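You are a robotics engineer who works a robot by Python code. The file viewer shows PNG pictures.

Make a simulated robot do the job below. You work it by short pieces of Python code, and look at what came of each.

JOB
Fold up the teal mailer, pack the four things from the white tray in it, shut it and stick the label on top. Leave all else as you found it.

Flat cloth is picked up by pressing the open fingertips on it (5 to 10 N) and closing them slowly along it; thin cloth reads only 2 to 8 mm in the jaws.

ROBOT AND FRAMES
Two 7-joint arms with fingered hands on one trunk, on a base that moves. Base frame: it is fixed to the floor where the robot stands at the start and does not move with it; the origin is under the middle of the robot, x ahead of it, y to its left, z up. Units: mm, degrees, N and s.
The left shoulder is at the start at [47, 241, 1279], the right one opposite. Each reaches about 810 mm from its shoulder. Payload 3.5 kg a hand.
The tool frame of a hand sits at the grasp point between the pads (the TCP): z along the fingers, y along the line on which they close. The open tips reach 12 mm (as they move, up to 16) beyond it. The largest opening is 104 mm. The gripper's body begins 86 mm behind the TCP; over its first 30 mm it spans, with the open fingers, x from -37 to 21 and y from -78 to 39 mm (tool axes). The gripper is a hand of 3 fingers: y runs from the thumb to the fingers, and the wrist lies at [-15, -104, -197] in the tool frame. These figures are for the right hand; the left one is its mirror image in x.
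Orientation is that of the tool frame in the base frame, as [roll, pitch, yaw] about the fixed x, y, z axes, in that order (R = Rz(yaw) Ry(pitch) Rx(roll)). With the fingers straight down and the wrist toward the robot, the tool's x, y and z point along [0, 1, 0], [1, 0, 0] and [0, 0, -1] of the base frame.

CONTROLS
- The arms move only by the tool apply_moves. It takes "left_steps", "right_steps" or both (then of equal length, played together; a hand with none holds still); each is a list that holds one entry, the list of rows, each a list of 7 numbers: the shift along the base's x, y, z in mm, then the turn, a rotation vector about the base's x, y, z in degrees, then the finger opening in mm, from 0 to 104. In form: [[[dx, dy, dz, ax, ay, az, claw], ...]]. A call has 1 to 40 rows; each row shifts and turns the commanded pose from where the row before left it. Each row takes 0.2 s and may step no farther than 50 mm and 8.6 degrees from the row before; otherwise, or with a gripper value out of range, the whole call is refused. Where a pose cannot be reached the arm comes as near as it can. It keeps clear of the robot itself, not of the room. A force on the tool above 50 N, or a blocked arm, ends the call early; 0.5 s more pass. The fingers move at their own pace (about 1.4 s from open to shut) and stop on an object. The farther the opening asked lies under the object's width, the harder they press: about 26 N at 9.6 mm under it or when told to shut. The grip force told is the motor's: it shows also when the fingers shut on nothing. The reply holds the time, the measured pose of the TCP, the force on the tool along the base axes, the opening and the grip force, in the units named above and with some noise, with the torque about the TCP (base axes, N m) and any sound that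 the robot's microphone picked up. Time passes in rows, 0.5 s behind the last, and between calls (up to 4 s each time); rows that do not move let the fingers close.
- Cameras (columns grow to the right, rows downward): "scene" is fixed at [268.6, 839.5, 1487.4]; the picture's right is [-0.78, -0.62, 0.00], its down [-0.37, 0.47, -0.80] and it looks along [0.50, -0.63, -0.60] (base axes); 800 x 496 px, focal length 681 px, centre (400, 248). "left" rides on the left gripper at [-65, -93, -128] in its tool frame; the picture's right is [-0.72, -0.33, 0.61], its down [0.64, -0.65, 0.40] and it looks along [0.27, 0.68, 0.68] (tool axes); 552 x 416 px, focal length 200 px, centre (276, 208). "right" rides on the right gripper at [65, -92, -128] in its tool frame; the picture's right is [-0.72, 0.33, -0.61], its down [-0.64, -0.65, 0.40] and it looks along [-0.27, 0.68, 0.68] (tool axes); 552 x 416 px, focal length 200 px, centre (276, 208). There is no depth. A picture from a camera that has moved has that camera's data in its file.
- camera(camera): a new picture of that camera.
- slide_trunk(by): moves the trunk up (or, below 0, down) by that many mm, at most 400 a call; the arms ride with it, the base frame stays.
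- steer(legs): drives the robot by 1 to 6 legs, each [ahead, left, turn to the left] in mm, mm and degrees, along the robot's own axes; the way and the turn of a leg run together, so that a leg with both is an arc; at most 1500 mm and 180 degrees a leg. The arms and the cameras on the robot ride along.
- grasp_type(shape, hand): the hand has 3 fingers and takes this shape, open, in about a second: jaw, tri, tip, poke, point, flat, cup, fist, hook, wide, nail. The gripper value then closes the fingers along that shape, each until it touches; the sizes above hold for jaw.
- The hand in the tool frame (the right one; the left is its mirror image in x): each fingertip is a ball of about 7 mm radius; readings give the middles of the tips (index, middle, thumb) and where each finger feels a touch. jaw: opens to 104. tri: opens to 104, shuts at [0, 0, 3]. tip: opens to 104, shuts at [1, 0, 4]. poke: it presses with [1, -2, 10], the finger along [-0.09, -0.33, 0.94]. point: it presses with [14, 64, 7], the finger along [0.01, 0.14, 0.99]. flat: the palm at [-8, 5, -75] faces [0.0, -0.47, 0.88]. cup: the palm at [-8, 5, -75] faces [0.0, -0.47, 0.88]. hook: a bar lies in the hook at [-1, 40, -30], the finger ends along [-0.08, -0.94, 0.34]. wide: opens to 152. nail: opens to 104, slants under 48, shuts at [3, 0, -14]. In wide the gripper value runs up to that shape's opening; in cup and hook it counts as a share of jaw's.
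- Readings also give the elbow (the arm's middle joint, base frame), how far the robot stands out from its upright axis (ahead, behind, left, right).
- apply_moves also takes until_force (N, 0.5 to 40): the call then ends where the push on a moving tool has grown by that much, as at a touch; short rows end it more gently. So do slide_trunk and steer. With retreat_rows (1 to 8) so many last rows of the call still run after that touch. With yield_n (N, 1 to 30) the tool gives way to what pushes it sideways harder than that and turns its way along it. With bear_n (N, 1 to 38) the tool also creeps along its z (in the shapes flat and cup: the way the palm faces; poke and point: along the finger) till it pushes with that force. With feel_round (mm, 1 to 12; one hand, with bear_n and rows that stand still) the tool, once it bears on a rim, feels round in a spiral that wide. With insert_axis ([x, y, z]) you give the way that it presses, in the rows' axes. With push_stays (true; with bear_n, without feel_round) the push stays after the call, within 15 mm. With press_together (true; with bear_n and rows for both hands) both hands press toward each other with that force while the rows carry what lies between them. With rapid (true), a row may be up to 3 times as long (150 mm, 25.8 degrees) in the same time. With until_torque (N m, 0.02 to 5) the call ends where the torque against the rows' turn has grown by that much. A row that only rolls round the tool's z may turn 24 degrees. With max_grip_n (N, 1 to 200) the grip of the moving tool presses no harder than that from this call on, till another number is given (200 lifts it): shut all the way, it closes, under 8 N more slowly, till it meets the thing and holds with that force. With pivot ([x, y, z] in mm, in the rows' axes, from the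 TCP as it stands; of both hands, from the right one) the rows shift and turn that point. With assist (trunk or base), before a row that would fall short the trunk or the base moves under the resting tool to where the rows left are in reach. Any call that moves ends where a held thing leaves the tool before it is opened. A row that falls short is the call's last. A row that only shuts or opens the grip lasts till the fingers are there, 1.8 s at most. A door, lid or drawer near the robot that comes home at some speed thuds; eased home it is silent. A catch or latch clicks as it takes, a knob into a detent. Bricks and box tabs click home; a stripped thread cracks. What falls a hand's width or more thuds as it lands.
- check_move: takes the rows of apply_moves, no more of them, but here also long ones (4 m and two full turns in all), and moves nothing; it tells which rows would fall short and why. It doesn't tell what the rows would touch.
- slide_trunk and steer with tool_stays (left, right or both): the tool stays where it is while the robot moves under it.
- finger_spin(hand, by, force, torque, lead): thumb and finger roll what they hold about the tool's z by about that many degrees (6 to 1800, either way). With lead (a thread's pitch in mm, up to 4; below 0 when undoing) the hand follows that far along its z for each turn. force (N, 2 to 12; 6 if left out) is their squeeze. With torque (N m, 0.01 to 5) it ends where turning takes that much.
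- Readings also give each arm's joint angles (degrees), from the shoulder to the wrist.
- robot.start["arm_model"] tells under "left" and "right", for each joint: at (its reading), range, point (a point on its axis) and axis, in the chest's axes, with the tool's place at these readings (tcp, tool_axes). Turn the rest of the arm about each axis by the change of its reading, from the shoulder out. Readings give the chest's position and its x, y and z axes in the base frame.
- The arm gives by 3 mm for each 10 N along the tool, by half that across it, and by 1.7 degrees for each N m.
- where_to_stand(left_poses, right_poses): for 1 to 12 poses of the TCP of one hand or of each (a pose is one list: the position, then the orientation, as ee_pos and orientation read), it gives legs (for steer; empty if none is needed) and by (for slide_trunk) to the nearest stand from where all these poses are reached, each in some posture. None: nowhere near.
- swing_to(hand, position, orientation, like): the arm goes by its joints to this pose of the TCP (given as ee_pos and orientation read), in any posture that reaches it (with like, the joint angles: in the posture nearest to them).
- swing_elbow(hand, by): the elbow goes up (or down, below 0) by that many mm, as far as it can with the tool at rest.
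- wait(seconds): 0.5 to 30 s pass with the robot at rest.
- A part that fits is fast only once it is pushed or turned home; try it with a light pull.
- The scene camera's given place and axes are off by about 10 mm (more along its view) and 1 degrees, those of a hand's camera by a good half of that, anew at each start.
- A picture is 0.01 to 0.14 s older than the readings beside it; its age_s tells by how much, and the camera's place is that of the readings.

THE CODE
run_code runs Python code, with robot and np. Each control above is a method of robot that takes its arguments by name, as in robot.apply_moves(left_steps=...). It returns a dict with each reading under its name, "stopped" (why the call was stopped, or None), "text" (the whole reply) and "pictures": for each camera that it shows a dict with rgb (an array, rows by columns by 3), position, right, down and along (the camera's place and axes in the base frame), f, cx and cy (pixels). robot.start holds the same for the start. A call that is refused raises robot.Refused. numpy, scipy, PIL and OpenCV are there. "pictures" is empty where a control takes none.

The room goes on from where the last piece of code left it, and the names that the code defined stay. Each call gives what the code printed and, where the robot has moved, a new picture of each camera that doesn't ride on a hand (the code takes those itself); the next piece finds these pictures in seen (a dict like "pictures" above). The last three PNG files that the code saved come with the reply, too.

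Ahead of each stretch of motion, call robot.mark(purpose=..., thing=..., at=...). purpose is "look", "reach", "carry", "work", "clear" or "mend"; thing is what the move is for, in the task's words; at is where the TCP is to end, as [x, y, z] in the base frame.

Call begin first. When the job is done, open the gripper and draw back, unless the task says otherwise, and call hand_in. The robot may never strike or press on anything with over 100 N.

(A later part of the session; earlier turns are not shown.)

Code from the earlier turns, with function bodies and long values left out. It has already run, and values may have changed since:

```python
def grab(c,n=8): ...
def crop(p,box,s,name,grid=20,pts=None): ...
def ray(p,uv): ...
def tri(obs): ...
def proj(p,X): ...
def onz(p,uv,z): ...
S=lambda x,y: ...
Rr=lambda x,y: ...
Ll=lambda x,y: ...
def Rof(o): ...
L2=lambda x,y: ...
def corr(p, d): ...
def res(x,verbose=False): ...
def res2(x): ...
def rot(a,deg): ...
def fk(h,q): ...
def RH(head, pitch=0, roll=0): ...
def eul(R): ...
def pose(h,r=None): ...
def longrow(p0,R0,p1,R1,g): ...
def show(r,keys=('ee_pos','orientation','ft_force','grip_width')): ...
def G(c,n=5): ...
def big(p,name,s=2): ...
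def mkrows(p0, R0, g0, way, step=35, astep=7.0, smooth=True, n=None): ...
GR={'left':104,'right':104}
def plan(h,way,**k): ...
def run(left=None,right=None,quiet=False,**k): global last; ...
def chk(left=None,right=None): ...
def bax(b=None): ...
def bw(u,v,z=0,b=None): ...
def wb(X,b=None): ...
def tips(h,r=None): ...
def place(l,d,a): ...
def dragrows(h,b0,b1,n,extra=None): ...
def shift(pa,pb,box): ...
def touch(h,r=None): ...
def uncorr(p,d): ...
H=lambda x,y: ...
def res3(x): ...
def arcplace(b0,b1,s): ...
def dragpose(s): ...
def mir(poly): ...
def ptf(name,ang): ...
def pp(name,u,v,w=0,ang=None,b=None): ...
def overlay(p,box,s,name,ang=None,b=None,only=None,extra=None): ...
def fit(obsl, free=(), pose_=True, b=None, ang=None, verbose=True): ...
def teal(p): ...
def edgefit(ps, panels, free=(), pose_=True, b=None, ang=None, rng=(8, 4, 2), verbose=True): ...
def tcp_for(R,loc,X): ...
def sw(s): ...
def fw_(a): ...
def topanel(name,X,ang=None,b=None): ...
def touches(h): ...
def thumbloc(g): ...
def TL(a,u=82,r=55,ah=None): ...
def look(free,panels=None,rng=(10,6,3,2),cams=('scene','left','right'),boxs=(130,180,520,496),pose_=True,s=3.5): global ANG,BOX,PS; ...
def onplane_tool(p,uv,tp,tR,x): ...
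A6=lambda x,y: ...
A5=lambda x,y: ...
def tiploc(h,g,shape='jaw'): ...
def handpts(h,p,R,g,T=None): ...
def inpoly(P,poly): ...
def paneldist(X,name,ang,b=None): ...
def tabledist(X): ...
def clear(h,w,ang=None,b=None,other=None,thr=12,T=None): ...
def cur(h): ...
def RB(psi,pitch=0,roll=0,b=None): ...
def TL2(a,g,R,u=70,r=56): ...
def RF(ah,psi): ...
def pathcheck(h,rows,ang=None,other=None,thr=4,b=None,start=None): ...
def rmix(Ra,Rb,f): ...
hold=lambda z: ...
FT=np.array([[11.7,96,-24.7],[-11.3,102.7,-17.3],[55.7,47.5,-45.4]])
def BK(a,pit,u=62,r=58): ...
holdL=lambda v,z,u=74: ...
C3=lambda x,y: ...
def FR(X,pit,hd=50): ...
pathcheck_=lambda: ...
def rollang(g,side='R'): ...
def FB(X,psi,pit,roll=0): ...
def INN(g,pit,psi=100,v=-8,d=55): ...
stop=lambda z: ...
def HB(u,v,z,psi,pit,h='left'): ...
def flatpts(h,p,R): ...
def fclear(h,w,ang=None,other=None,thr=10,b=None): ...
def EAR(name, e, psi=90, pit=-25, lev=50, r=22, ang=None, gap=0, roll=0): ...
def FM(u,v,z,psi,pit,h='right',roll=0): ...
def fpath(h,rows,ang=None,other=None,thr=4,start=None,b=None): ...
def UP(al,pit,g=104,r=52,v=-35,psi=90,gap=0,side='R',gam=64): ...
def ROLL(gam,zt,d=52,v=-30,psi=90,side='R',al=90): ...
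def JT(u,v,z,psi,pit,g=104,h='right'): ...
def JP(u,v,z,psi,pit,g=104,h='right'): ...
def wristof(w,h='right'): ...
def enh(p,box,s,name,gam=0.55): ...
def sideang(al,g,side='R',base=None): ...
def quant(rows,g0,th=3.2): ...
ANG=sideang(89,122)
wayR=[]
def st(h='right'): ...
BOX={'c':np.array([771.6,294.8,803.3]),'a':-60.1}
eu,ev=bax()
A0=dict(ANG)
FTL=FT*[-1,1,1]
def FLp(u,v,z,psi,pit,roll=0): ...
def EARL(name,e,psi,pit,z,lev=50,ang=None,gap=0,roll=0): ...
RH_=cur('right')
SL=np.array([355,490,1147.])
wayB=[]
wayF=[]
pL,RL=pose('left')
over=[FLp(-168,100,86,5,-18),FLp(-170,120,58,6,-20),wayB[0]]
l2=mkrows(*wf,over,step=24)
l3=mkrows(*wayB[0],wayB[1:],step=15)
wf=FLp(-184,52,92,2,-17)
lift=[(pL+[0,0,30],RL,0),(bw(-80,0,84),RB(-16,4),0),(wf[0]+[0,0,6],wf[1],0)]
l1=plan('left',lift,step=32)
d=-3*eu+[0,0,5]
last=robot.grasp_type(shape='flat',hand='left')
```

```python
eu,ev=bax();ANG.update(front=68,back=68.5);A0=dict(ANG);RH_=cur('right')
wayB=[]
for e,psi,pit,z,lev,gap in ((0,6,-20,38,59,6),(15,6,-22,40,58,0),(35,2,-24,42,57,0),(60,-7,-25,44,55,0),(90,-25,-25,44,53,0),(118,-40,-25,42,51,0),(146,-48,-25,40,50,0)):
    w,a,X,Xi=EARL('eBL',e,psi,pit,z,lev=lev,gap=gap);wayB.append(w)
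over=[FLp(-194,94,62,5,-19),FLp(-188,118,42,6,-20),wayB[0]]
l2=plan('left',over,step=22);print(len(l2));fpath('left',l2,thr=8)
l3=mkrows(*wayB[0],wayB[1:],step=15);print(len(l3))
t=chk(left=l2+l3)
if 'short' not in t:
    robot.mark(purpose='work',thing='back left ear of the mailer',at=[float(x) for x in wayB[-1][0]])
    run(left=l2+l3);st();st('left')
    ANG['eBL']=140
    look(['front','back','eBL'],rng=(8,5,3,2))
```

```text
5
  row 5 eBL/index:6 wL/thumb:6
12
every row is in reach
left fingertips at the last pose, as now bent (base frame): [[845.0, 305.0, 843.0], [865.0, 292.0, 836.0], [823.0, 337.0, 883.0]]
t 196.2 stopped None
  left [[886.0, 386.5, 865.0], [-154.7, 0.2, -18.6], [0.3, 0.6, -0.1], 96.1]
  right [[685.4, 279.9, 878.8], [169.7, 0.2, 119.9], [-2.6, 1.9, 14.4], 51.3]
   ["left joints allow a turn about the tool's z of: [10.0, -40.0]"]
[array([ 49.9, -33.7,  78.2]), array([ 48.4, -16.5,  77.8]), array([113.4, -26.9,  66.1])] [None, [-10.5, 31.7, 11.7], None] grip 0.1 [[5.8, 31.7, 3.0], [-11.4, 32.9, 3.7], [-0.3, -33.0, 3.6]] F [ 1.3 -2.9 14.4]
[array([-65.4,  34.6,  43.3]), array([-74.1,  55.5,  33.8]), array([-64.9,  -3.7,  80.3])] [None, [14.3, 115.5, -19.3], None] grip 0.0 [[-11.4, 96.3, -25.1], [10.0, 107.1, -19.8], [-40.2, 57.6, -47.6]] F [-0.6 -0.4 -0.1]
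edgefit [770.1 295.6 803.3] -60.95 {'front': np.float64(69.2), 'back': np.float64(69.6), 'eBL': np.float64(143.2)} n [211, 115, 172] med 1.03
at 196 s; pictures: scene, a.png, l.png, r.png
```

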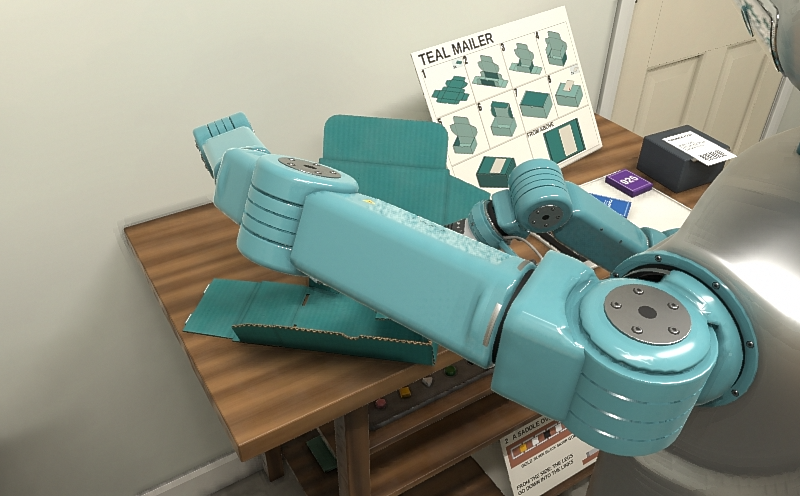

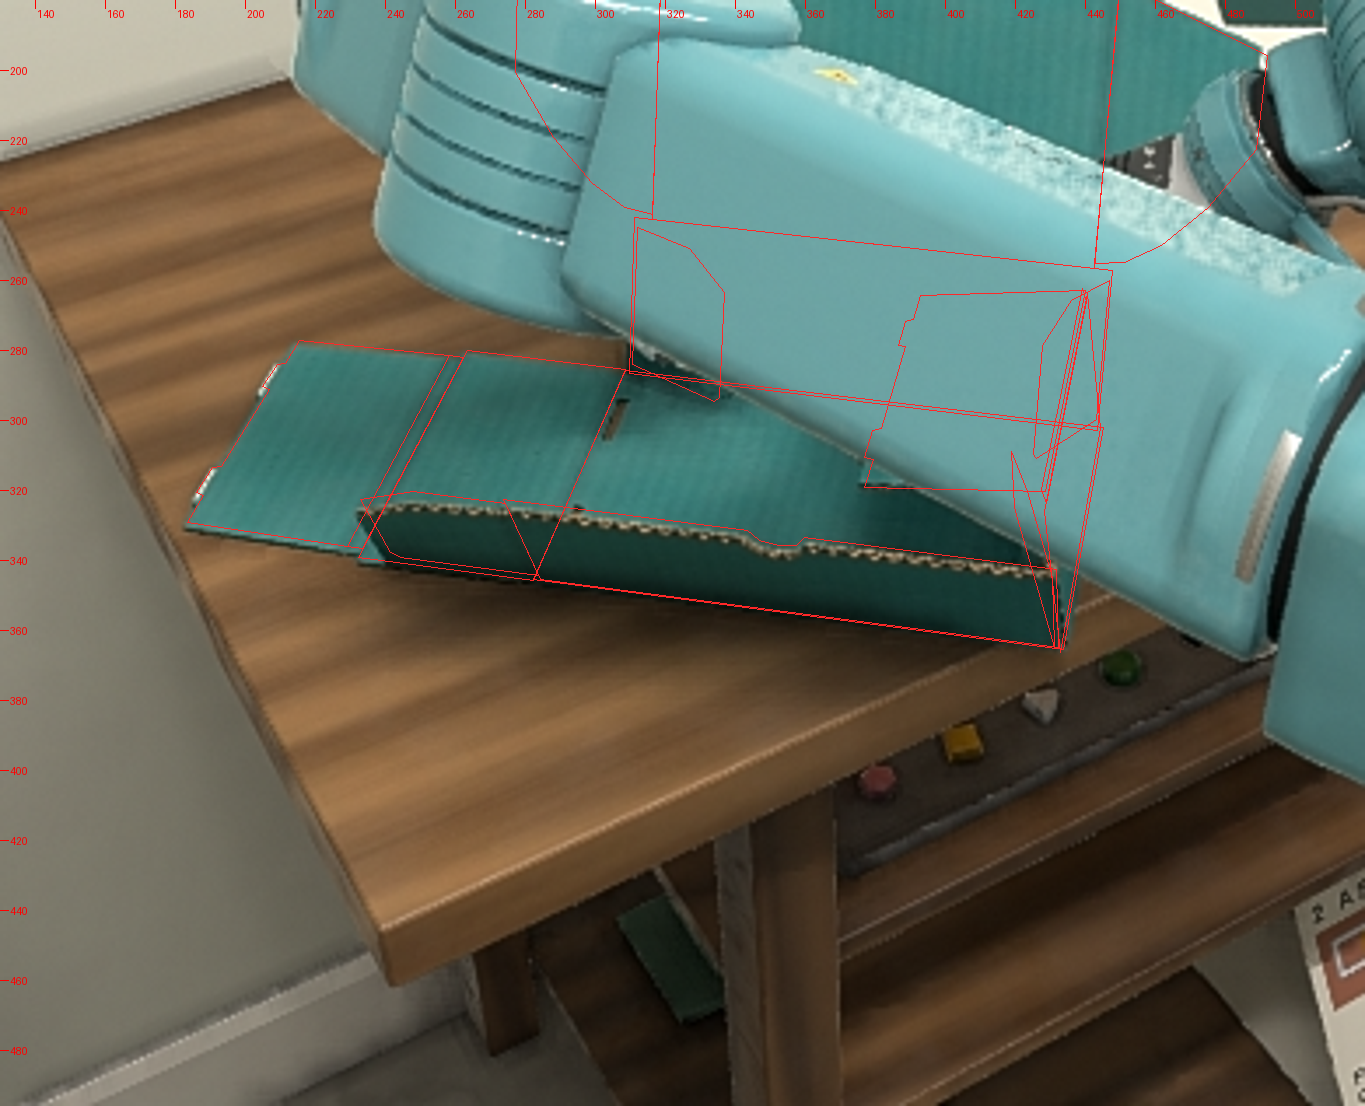

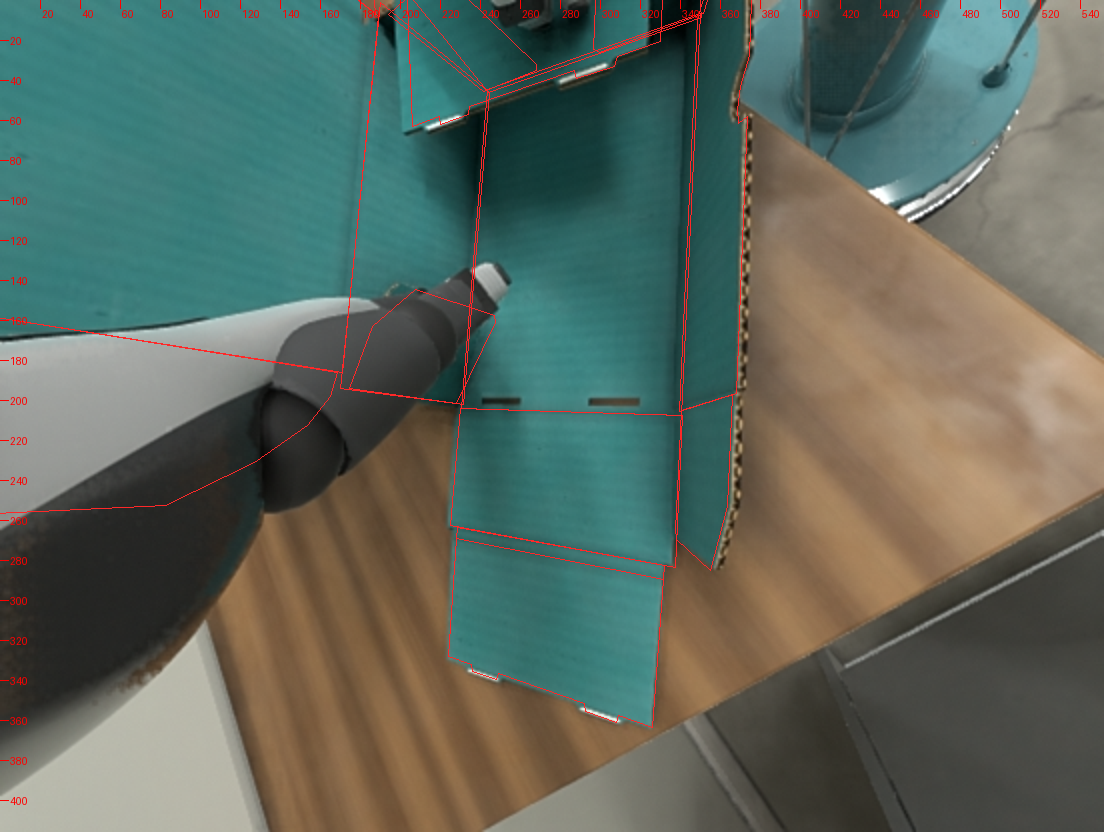

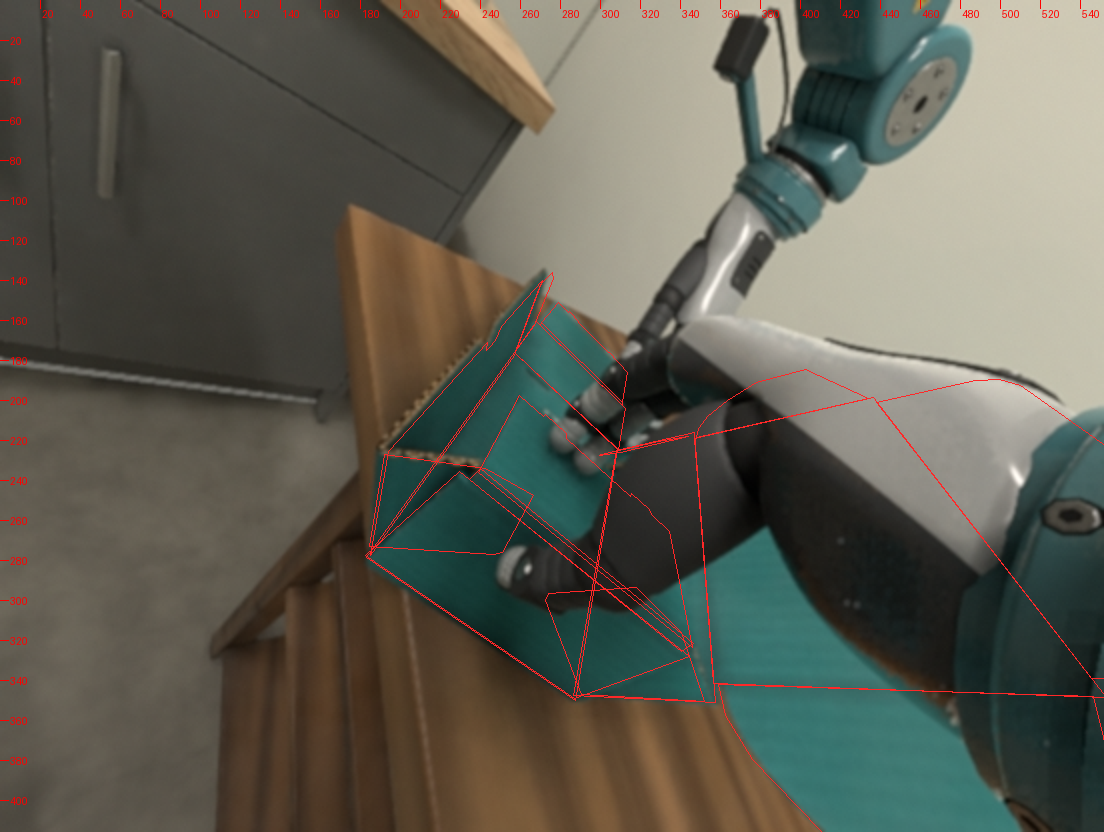

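```python
BOX={'c':np.array([770.2,295.5,803.3]),'a':-60.6};eu,ev=bax();ANG.update(front=68,back=68.7,eBL=80);A0=dict(ANG);RH_=cur('right')
wayF=[]
for e,psi,pit,z,gap in ((0,-24,-22,30,7),(8,-25,-22,30,0),(30,-30,-24,34,0),(60,-40,-27,38,0),(90,-53,-29,40,0),(118,-64,-30,38,0),(146,-72,-32,36,0)):
    w,a,X,Xi=EARL('eFL',e,psi,pit,z,gap=gap,lev=53);wayF.append(w)
trans=[FLp(-101,42,37,-42,-25),FLp(-134,32,40,-34,-25),FLp(-166,-5,56,-28,-24),FLp(-186,-56,72,-25,-23),FLp(-184,-97,60,-24,-22),wayF[0]]
l2=plan('left',trans,step=27);print(len(l2));fpath('left',l2,thr=7,other=RH_)
l3=mkrows(*wayF[0],wayF[1:],step=15);print(len(l3))
t=chk(left=l2+l3)
```

```text
10
  row 1 eBL/middle:-6
  row 2 eBL/index:-3
11
every row is in reach
left fingertips at the last pose, as now bent (base frame): [[807.0, 371.0, 845.0], [819.0, 351.0, 835.0], [801.0, 406.0, 884.0]]
at 196 s; pictures: scene
```

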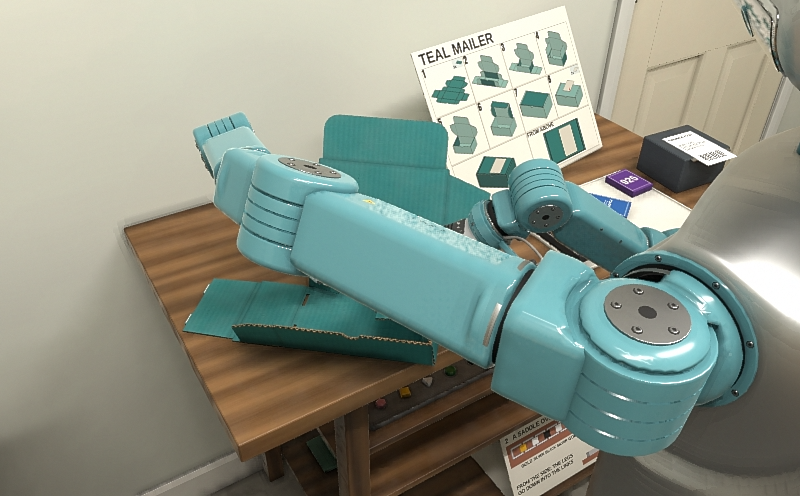

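```python
robot.mark(purpose='work',thing='front left ear of the mailer',at=[float(x) for x in wayF[-1][0]])
run(left=l2+l3);st();st('left')
ANG['eFL']=143
look(['front','back','eBL','eFL'],rng=(8,5,3,2))
```

```text
t 200.9 stopped None
  left [[880.2, 434.3, 872.8], [-147.9, 0.0, -42.4], [0.1, 0.0, -0.2], 0.0]
  right [[685.6, 279.9, 878.7], [169.7, 0.2, 119.9], [-1.6, 1.7, 12.9], 51.4]
   ["left joints allow a turn about the tool's z of: [290.0, -50.0]"]
[array([ 49.7, -34. ,  78.1]), array([ 48.2, -16.8,  77.7]), array([113.2, -27.3,  66. ])] [None, [-10.2, 30.7, 11.4], None] grip 0.1 [[5.8, 31.7, 3.0], [-11.4, 32.9, 3.7], [-0.3, -33.0, 3.6]] F [ 0.6 -2.3 12.9]
[array([-71.3, -47.7,  38.6]), array([-72.8, -25.5,  29. ]), array([-81. , -82. ,  79.2])] [[-15.7, 103.5, -25.3], None, None] grip 0.0 [[-10.7, 96.1, -23.8], [10.9, 105.9, -18.6], [-40.2, 57.6, -47.6]] F [-0.1  0.  -0.2]
edgefit [770.3 295.3 803.3] -60.55 {'front': np.float64(68.4), 'back': np.float64(68.3), 'eBL': np.float64(79.4), 'eFL': np.float64(151.7)} n [178, 207, 155] med 0.77
at 201 s; pictures: scene, a.png, l.png, r.png
```

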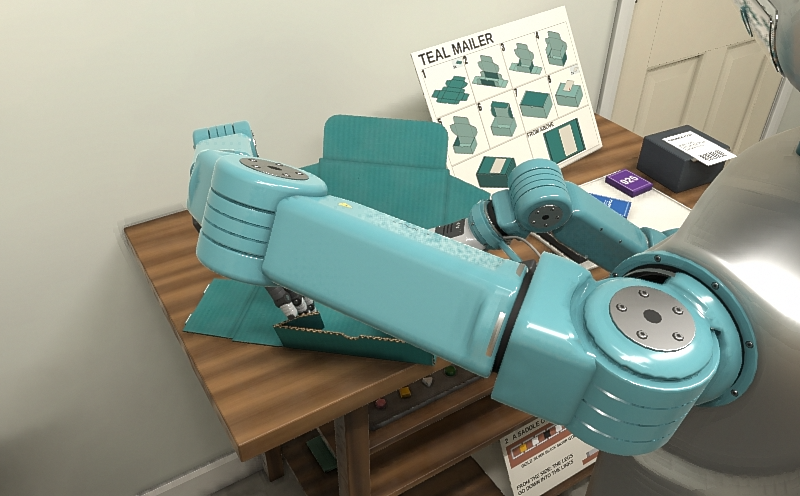

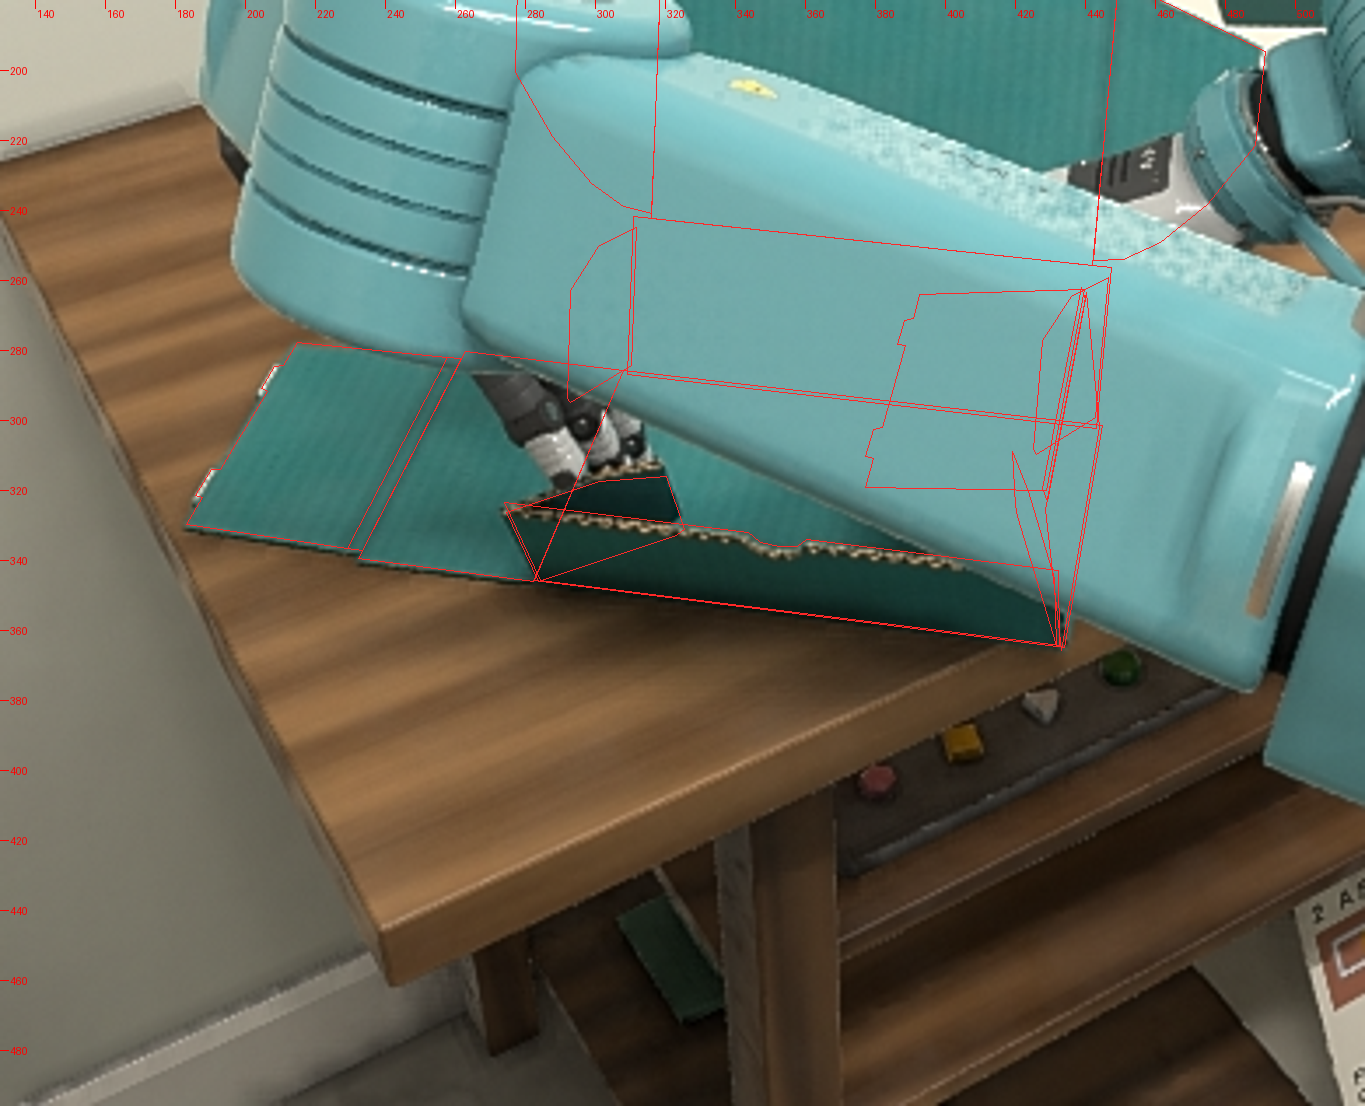

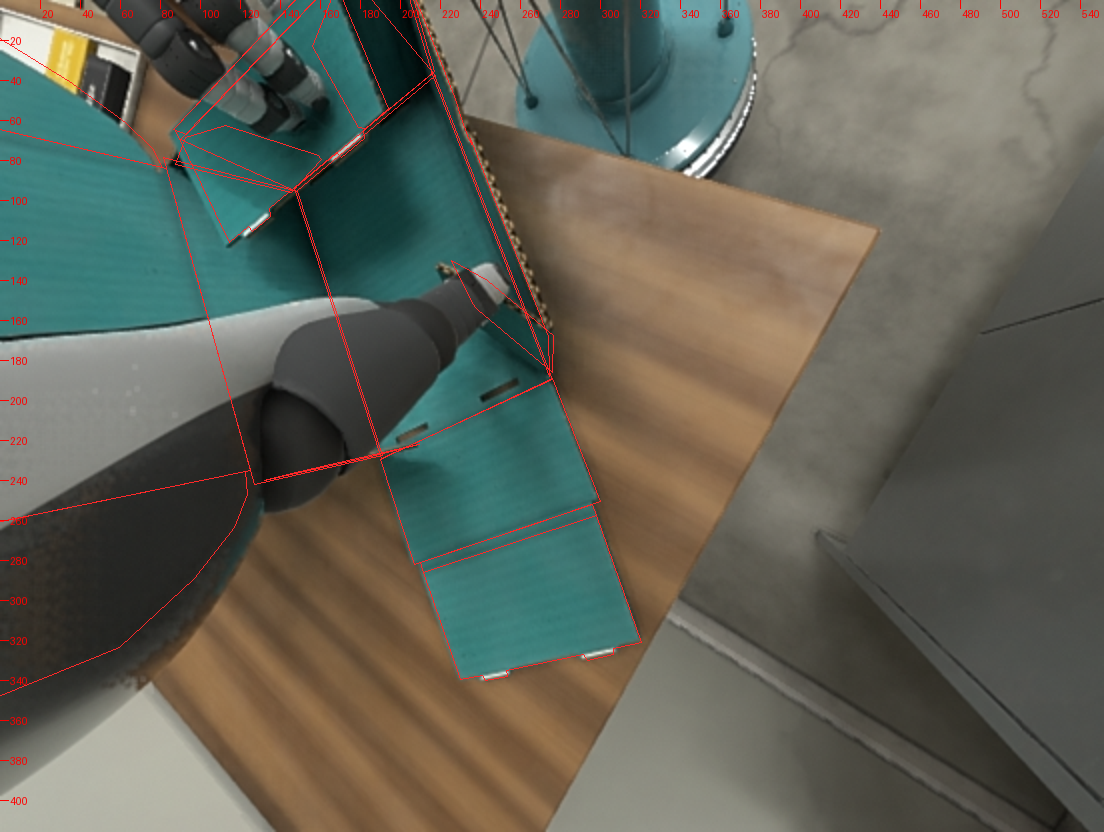

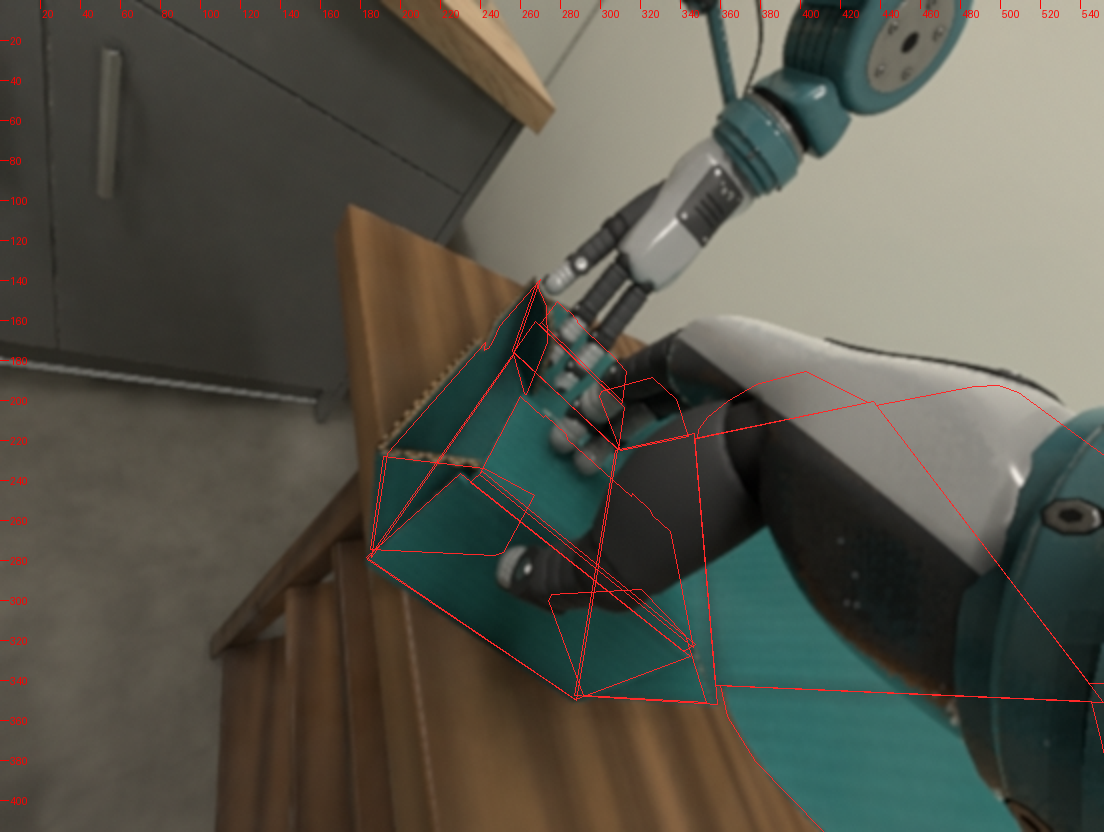

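```python
ANG.update(eFL=80);A0=dict(ANG)
wj=(bw(-135,-38,128),RB(-14,-6),104)
ex=[FLp(-100,-17,34,-63,-30),FLp(-132,-19,38,-53,-28),FLp(-156,-12,60,-42,-23),FLp(-148,22,104,-27,-14),wj]
l4=plan('left',ex,step=27);print(len(l4));fpath('left',l4,thr=9,other=RH_);print(clear('left',wj,thr=30,other=RH_),'|',fclear('left',wj,thr=30,other=RH_))
t=chk(left=l4)
if 'short' not in t:
    robot.mark(purpose='reach',thing='left ears of the mailer',at=[float(x) for x in bw(-114,0,86)])
    run(left=l4)
    last=robot.grasp_type(shape='jaw',hand='left');GR['left']=104;st();st('left')
    look(['front','back','eBL','eFL'],rng=(8,5,3,2))
```

```text
10
  row 1 eFL/index:7+middle:5
  row 2 eFL/index:-8+middle:-7
  row 3 eFL/index:-1+middle:9
 | 
every row is in reach
left fingertips at the last pose, as now bent (base frame): [[883.0, 295.0, 948.0], [908.0, 293.0, 941.0], [846.0, 324.0, 974.0]]
t 203.5 stopped None
  left [[869.2, 393.5, 933.4], [-174.2, -0.4, 15.3], [0.7, -0.5, 0.7], 95.9]
  right [[685.7, 279.6, 878.8], [169.6, 0.2, 119.9], [-1.1, 1.1, 13.4], 51.3]
   ["left joints allow a turn about the tool's z of: [40.0, -20.0]"]
[array([ 49.7, -34. ,  78.2]), array([ 48.3, -16.8,  77.8]), array([113.2, -27.4,  66.1])] [None, [-9.8, 31.7, 12.2], None] grip 0.0 [[5.8, 31.7, 3.0], [-11.4, 32.9, 3.7], [-0.3, -33.0, 3.6]] F [ 0.1 -1.  14.1]
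[array([-115.1,   20.8,  122.5]), array([-130. ,   29.5,  120.9]), array([-139.7,  -89.8,  130.8])] None grip 0.0 [[-5.2, 60.9, 1.7], [11.3, 66.0, 2.9], [-7.8, -52.6, 4.5]] F [-0.2  0.6 -0.4]
edgefit [769.6 295.3 803.3] -60.56 {'front': np.float64(68.8), 'back': np.float64(69.4), 'eBL': np.float64(80.7), 'eFL': np.float64(76.0)} n [120, 189, 146] med 0.86
at 205 s; pictures: scene, a.png, l.png, r.png
```

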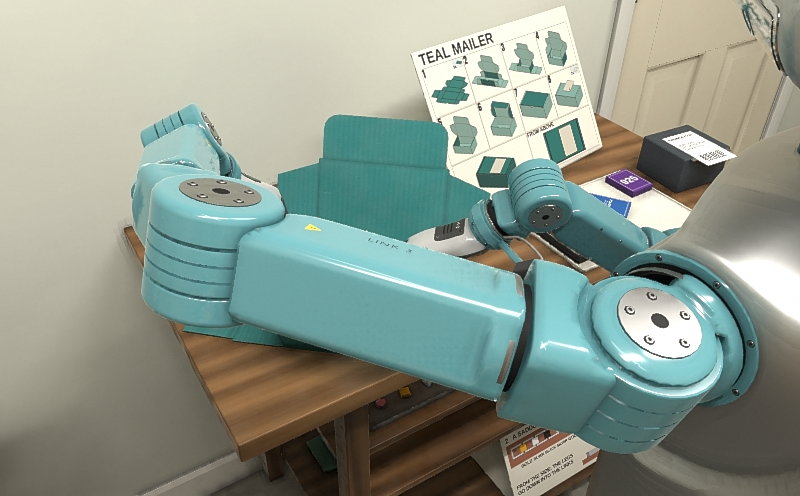

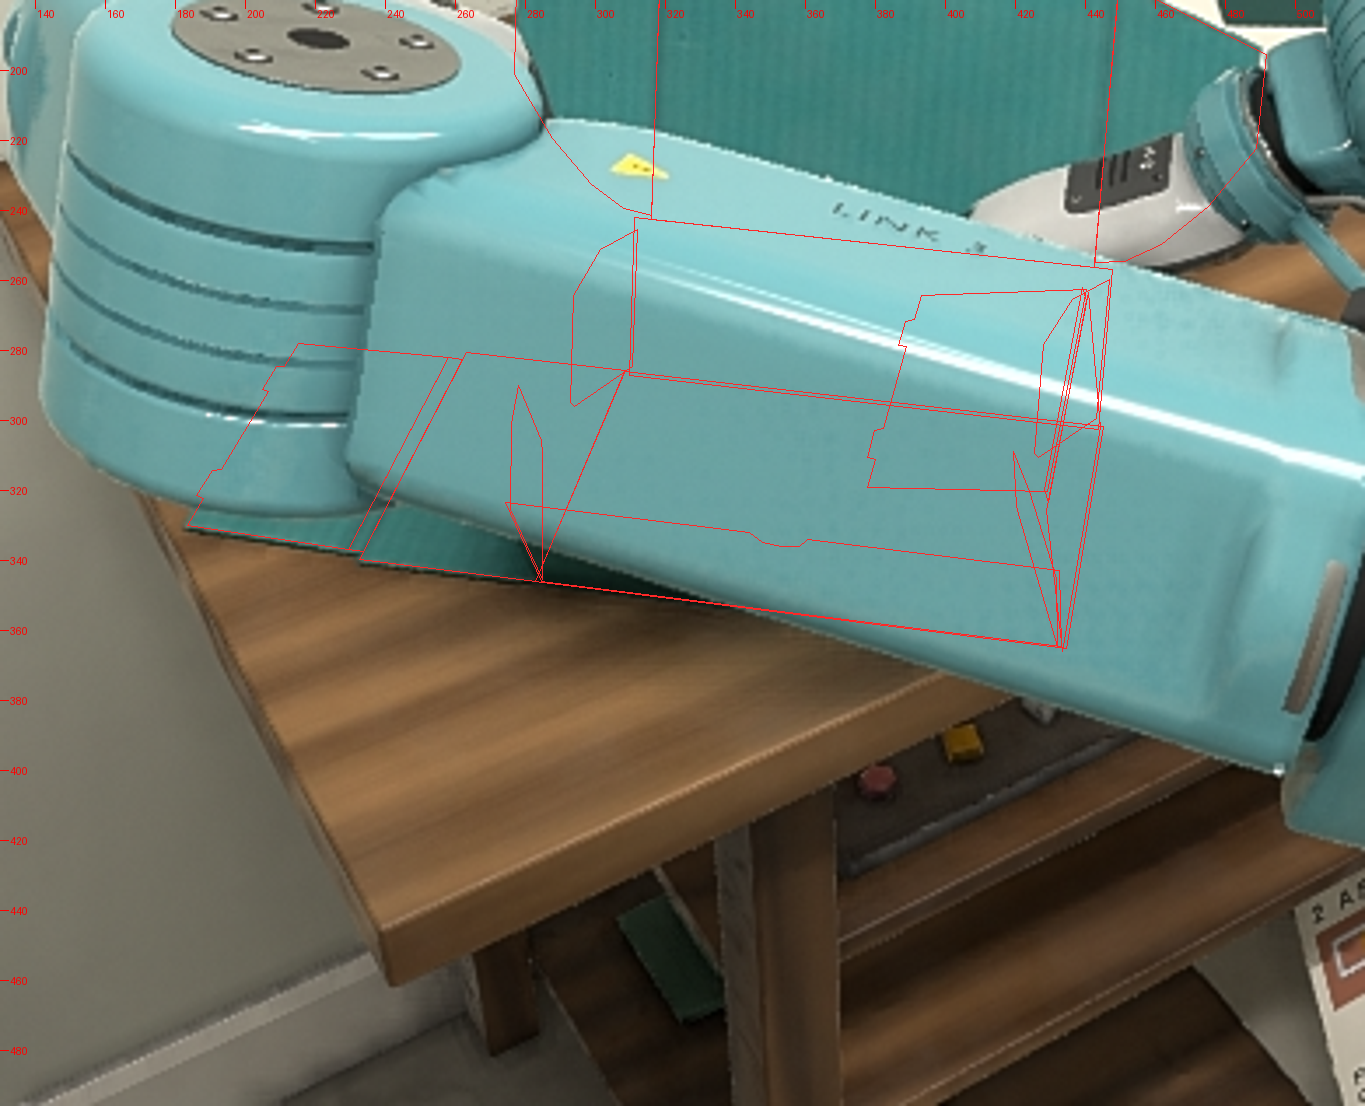

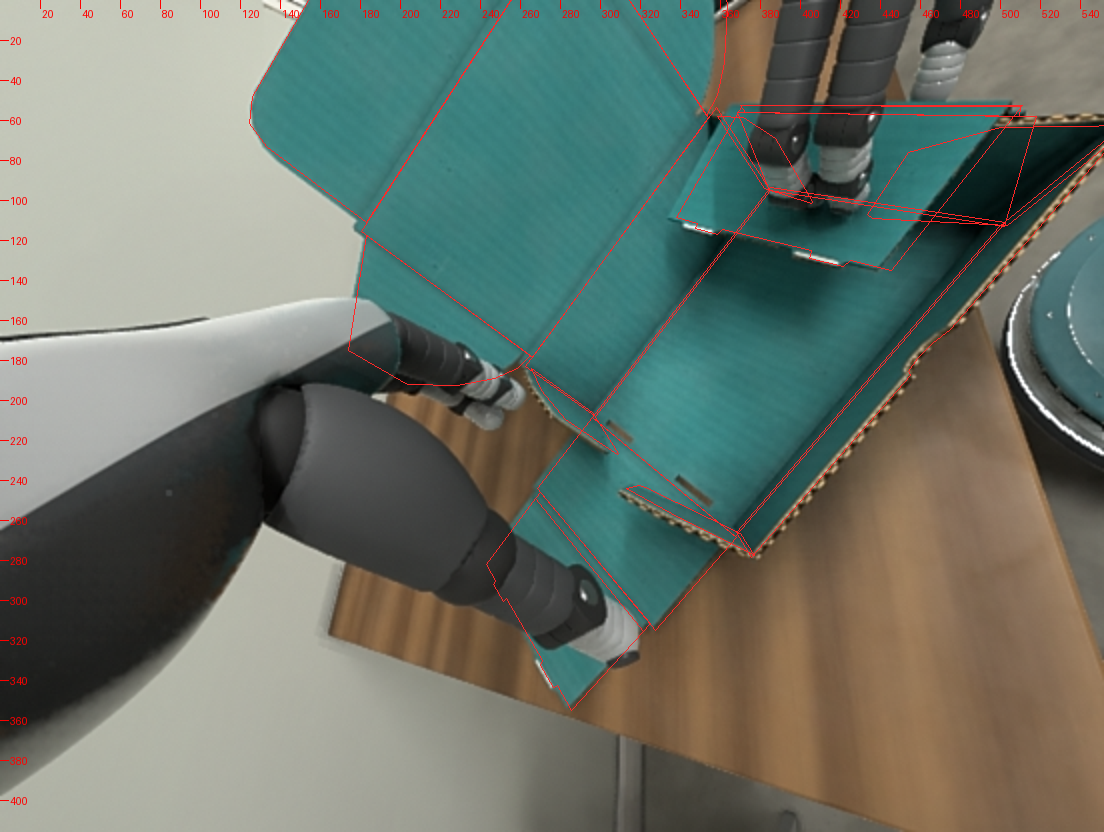

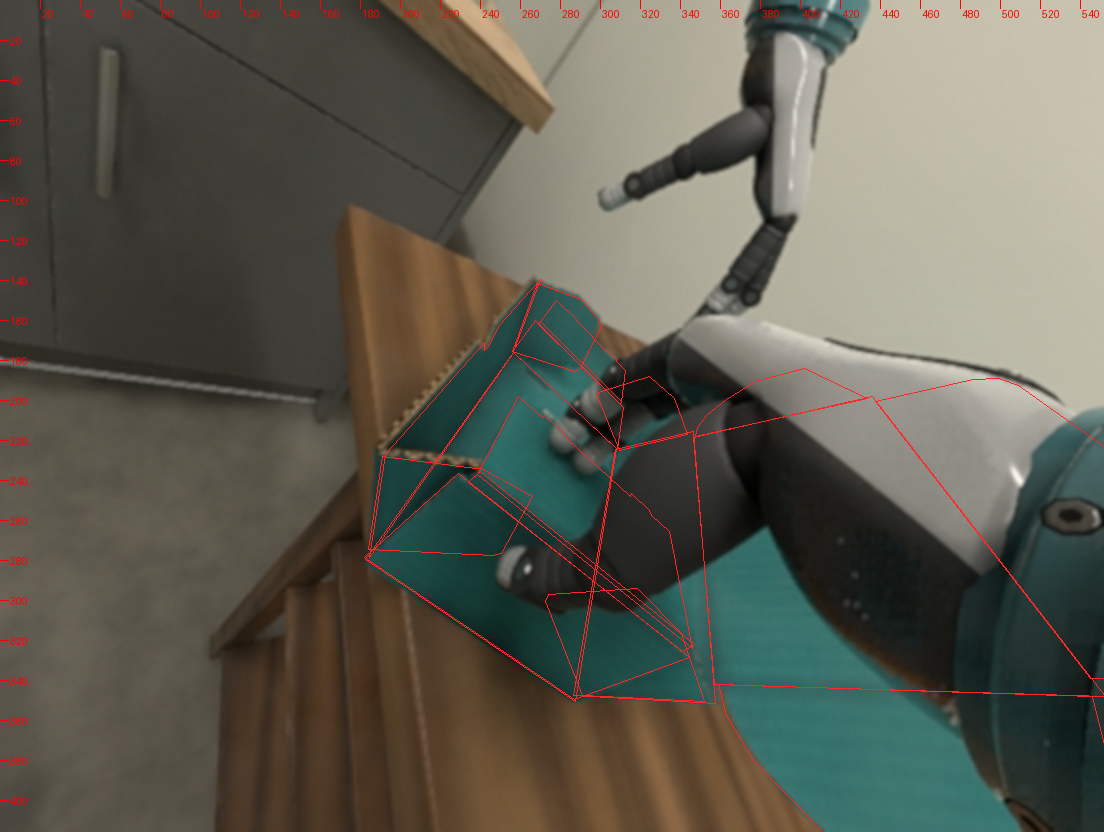

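```python
PL=G('left',8)
enh(PL,(230,150,410,300),7,'l.png',gam=0.75)
BOX={'c':np.array([770.1,295.4,803.3]),'a':-60.57};eu,ev=bax();ANG.update(front=68.3,back=68.8)
CMD={'right':(wayR[-1][0]+[0,0,18]-3*np.array([-0.867,-0.499,0]),wayR[-1][1])}
print(CMD['right'][0],pose('right')[0],eul(CMD['right'][1]))
for k,uv in (('eBL',(-166.7,121.5)),('eBL',(-142,134.8)),('eBL',(-105.3,134.8)),('eFL',(-166.7,-121.5)),('eFL',(-142,-134.8)),('eFL',(-105.3,-134.8))): print(k,uv,wb(pp(k,*uv,-1.25)).round(1),proj(PL,pp(k,*uv,-1.25)).round(1))
```

```text
[684.70301679 279.16633145 872.4238168 ] [685.7 279.6 878.8] [170.75, 0.0, 120.0]
eBL (-166.7, 121.5) [-115.2   30.2   71.5] [281.  210.3]
eBL (-142, 134.8) [-111.2   57.8   75.1] [269.3 195.9]
eBL (-105.3, 134.8) [-105.3   91.5   62. ] [264.9 185.1]
eFL (-166.7, -121.5) [-120.2  -31.8   71.4] [312.7 245.8]
eFL (-142, -134.8) [-114.2  -59.    74.9] [335.1 258.9]
eFL (-105.3, -134.8) [-105.3  -92.1   61.7] [376.5 279.7]
at 205 s; pictures: l.png
```

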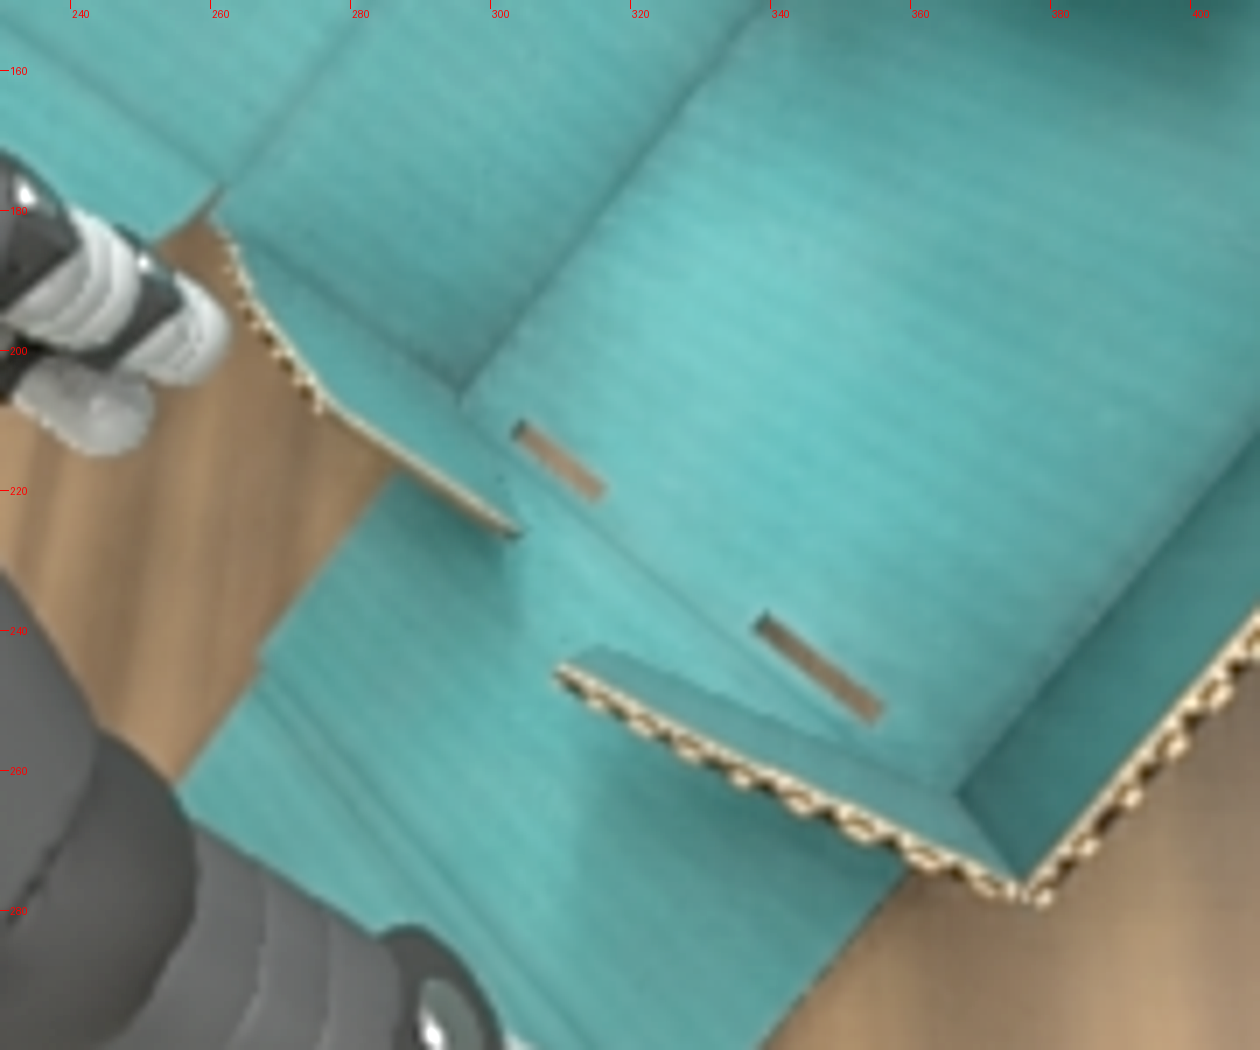

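```python
wp=(bw(-119.3,-0.5,93),RB(0,0.7),68)
l5=plan('left',[(bw(-123,-10,106),RB(-4,-1),76),wp],step=14);l5=[r[:6]+[68.] for r in l5]+[[0]*6+[68.]];print(len(l5));t=chk(left=l5)
if 'short' not in t:
    run(left=l5);st('left');CMD['left']=wp[:2]
    PL=G('left',8);PR=G('right',8);PSc=G('scene',4)
    enh(PL,(200,130,420,330),6,'l.png',gam=0.75);enh(PR,(230,90,380,220),8,'r.png',gam=0.7)
    for k,uv in (('eBL',(-166.7,121.5)),('eBL',(-142,134.8)),('eBL',(-105.3,134.8)),('eFL',(-166.7,-121.5)),('eFL',(-142,-134.8)),('eFL',(-105.3,-134.8))): print(k,uv,proj(PL,pp(k,*uv,-1.25)).round(1),proj(PR,pp(k,*uv,-1.25)).round(1))
    print([ (proj(PL,x).round(1),proj(PR,x).round(1)) for x in tips('left')])
```

```text
5
every row is in reach
left fingertips at the last pose, as now bent (base frame): [[896.0, 300.0, 894.0], [912.0, 307.0, 892.0], [841.0, 402.0, 892.0]]
t 205.9 stopped None
  left [[872.9, 354.2, 893.8], [179.4, 0.0, 29.4], [-0.5, -0.7, -1.0], 67.8]
  right [[685.8, 279.9, 879.0], [169.6, 0.2, 119.9], [-0.5, 0.8, 14.3], 50.7]
   ["left joints allow a turn about the tool's z of: [50.0, -10.0]"]
[array([-111.9,   40.6,   87.5]), array([-129.7,   40.9,   86.6]), array([-118.1,  -42.5,   86.8])] None grip 0.0 [[-6.5, 41.3, 3.4], [11.3, 41.6, 4.3], [-0.3, -41.8, 3.3]] F [ 0.8  0.4 -1. ]
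eBL (-166.7, 121.5) [277.2 227.9] [325.7 188.4]
eBL (-142, 134.8) [269.  205.5] [337.7 199.2]
eBL (-105.3, 134.8) [270.9 188.9] [343.8 217.5]
eFL (-166.7, -121.5) [299.9 290.6] [301.3 161.7]
eFL (-142, -134.8) [321.4 324.1] [290.7 149.6]
eFL (-105.3, -134.8) [373.5 378.5] [268.9 141.7]
[(array([265.6, 212. ]), array([337.3, 188.1])), (array([253.2, 224. ]), array([336.9, 183.7])), (array([296.4, 300.7]), array([303.5, 151.3]))]
at 206 s; pictures: scene, l.png, r.png
```

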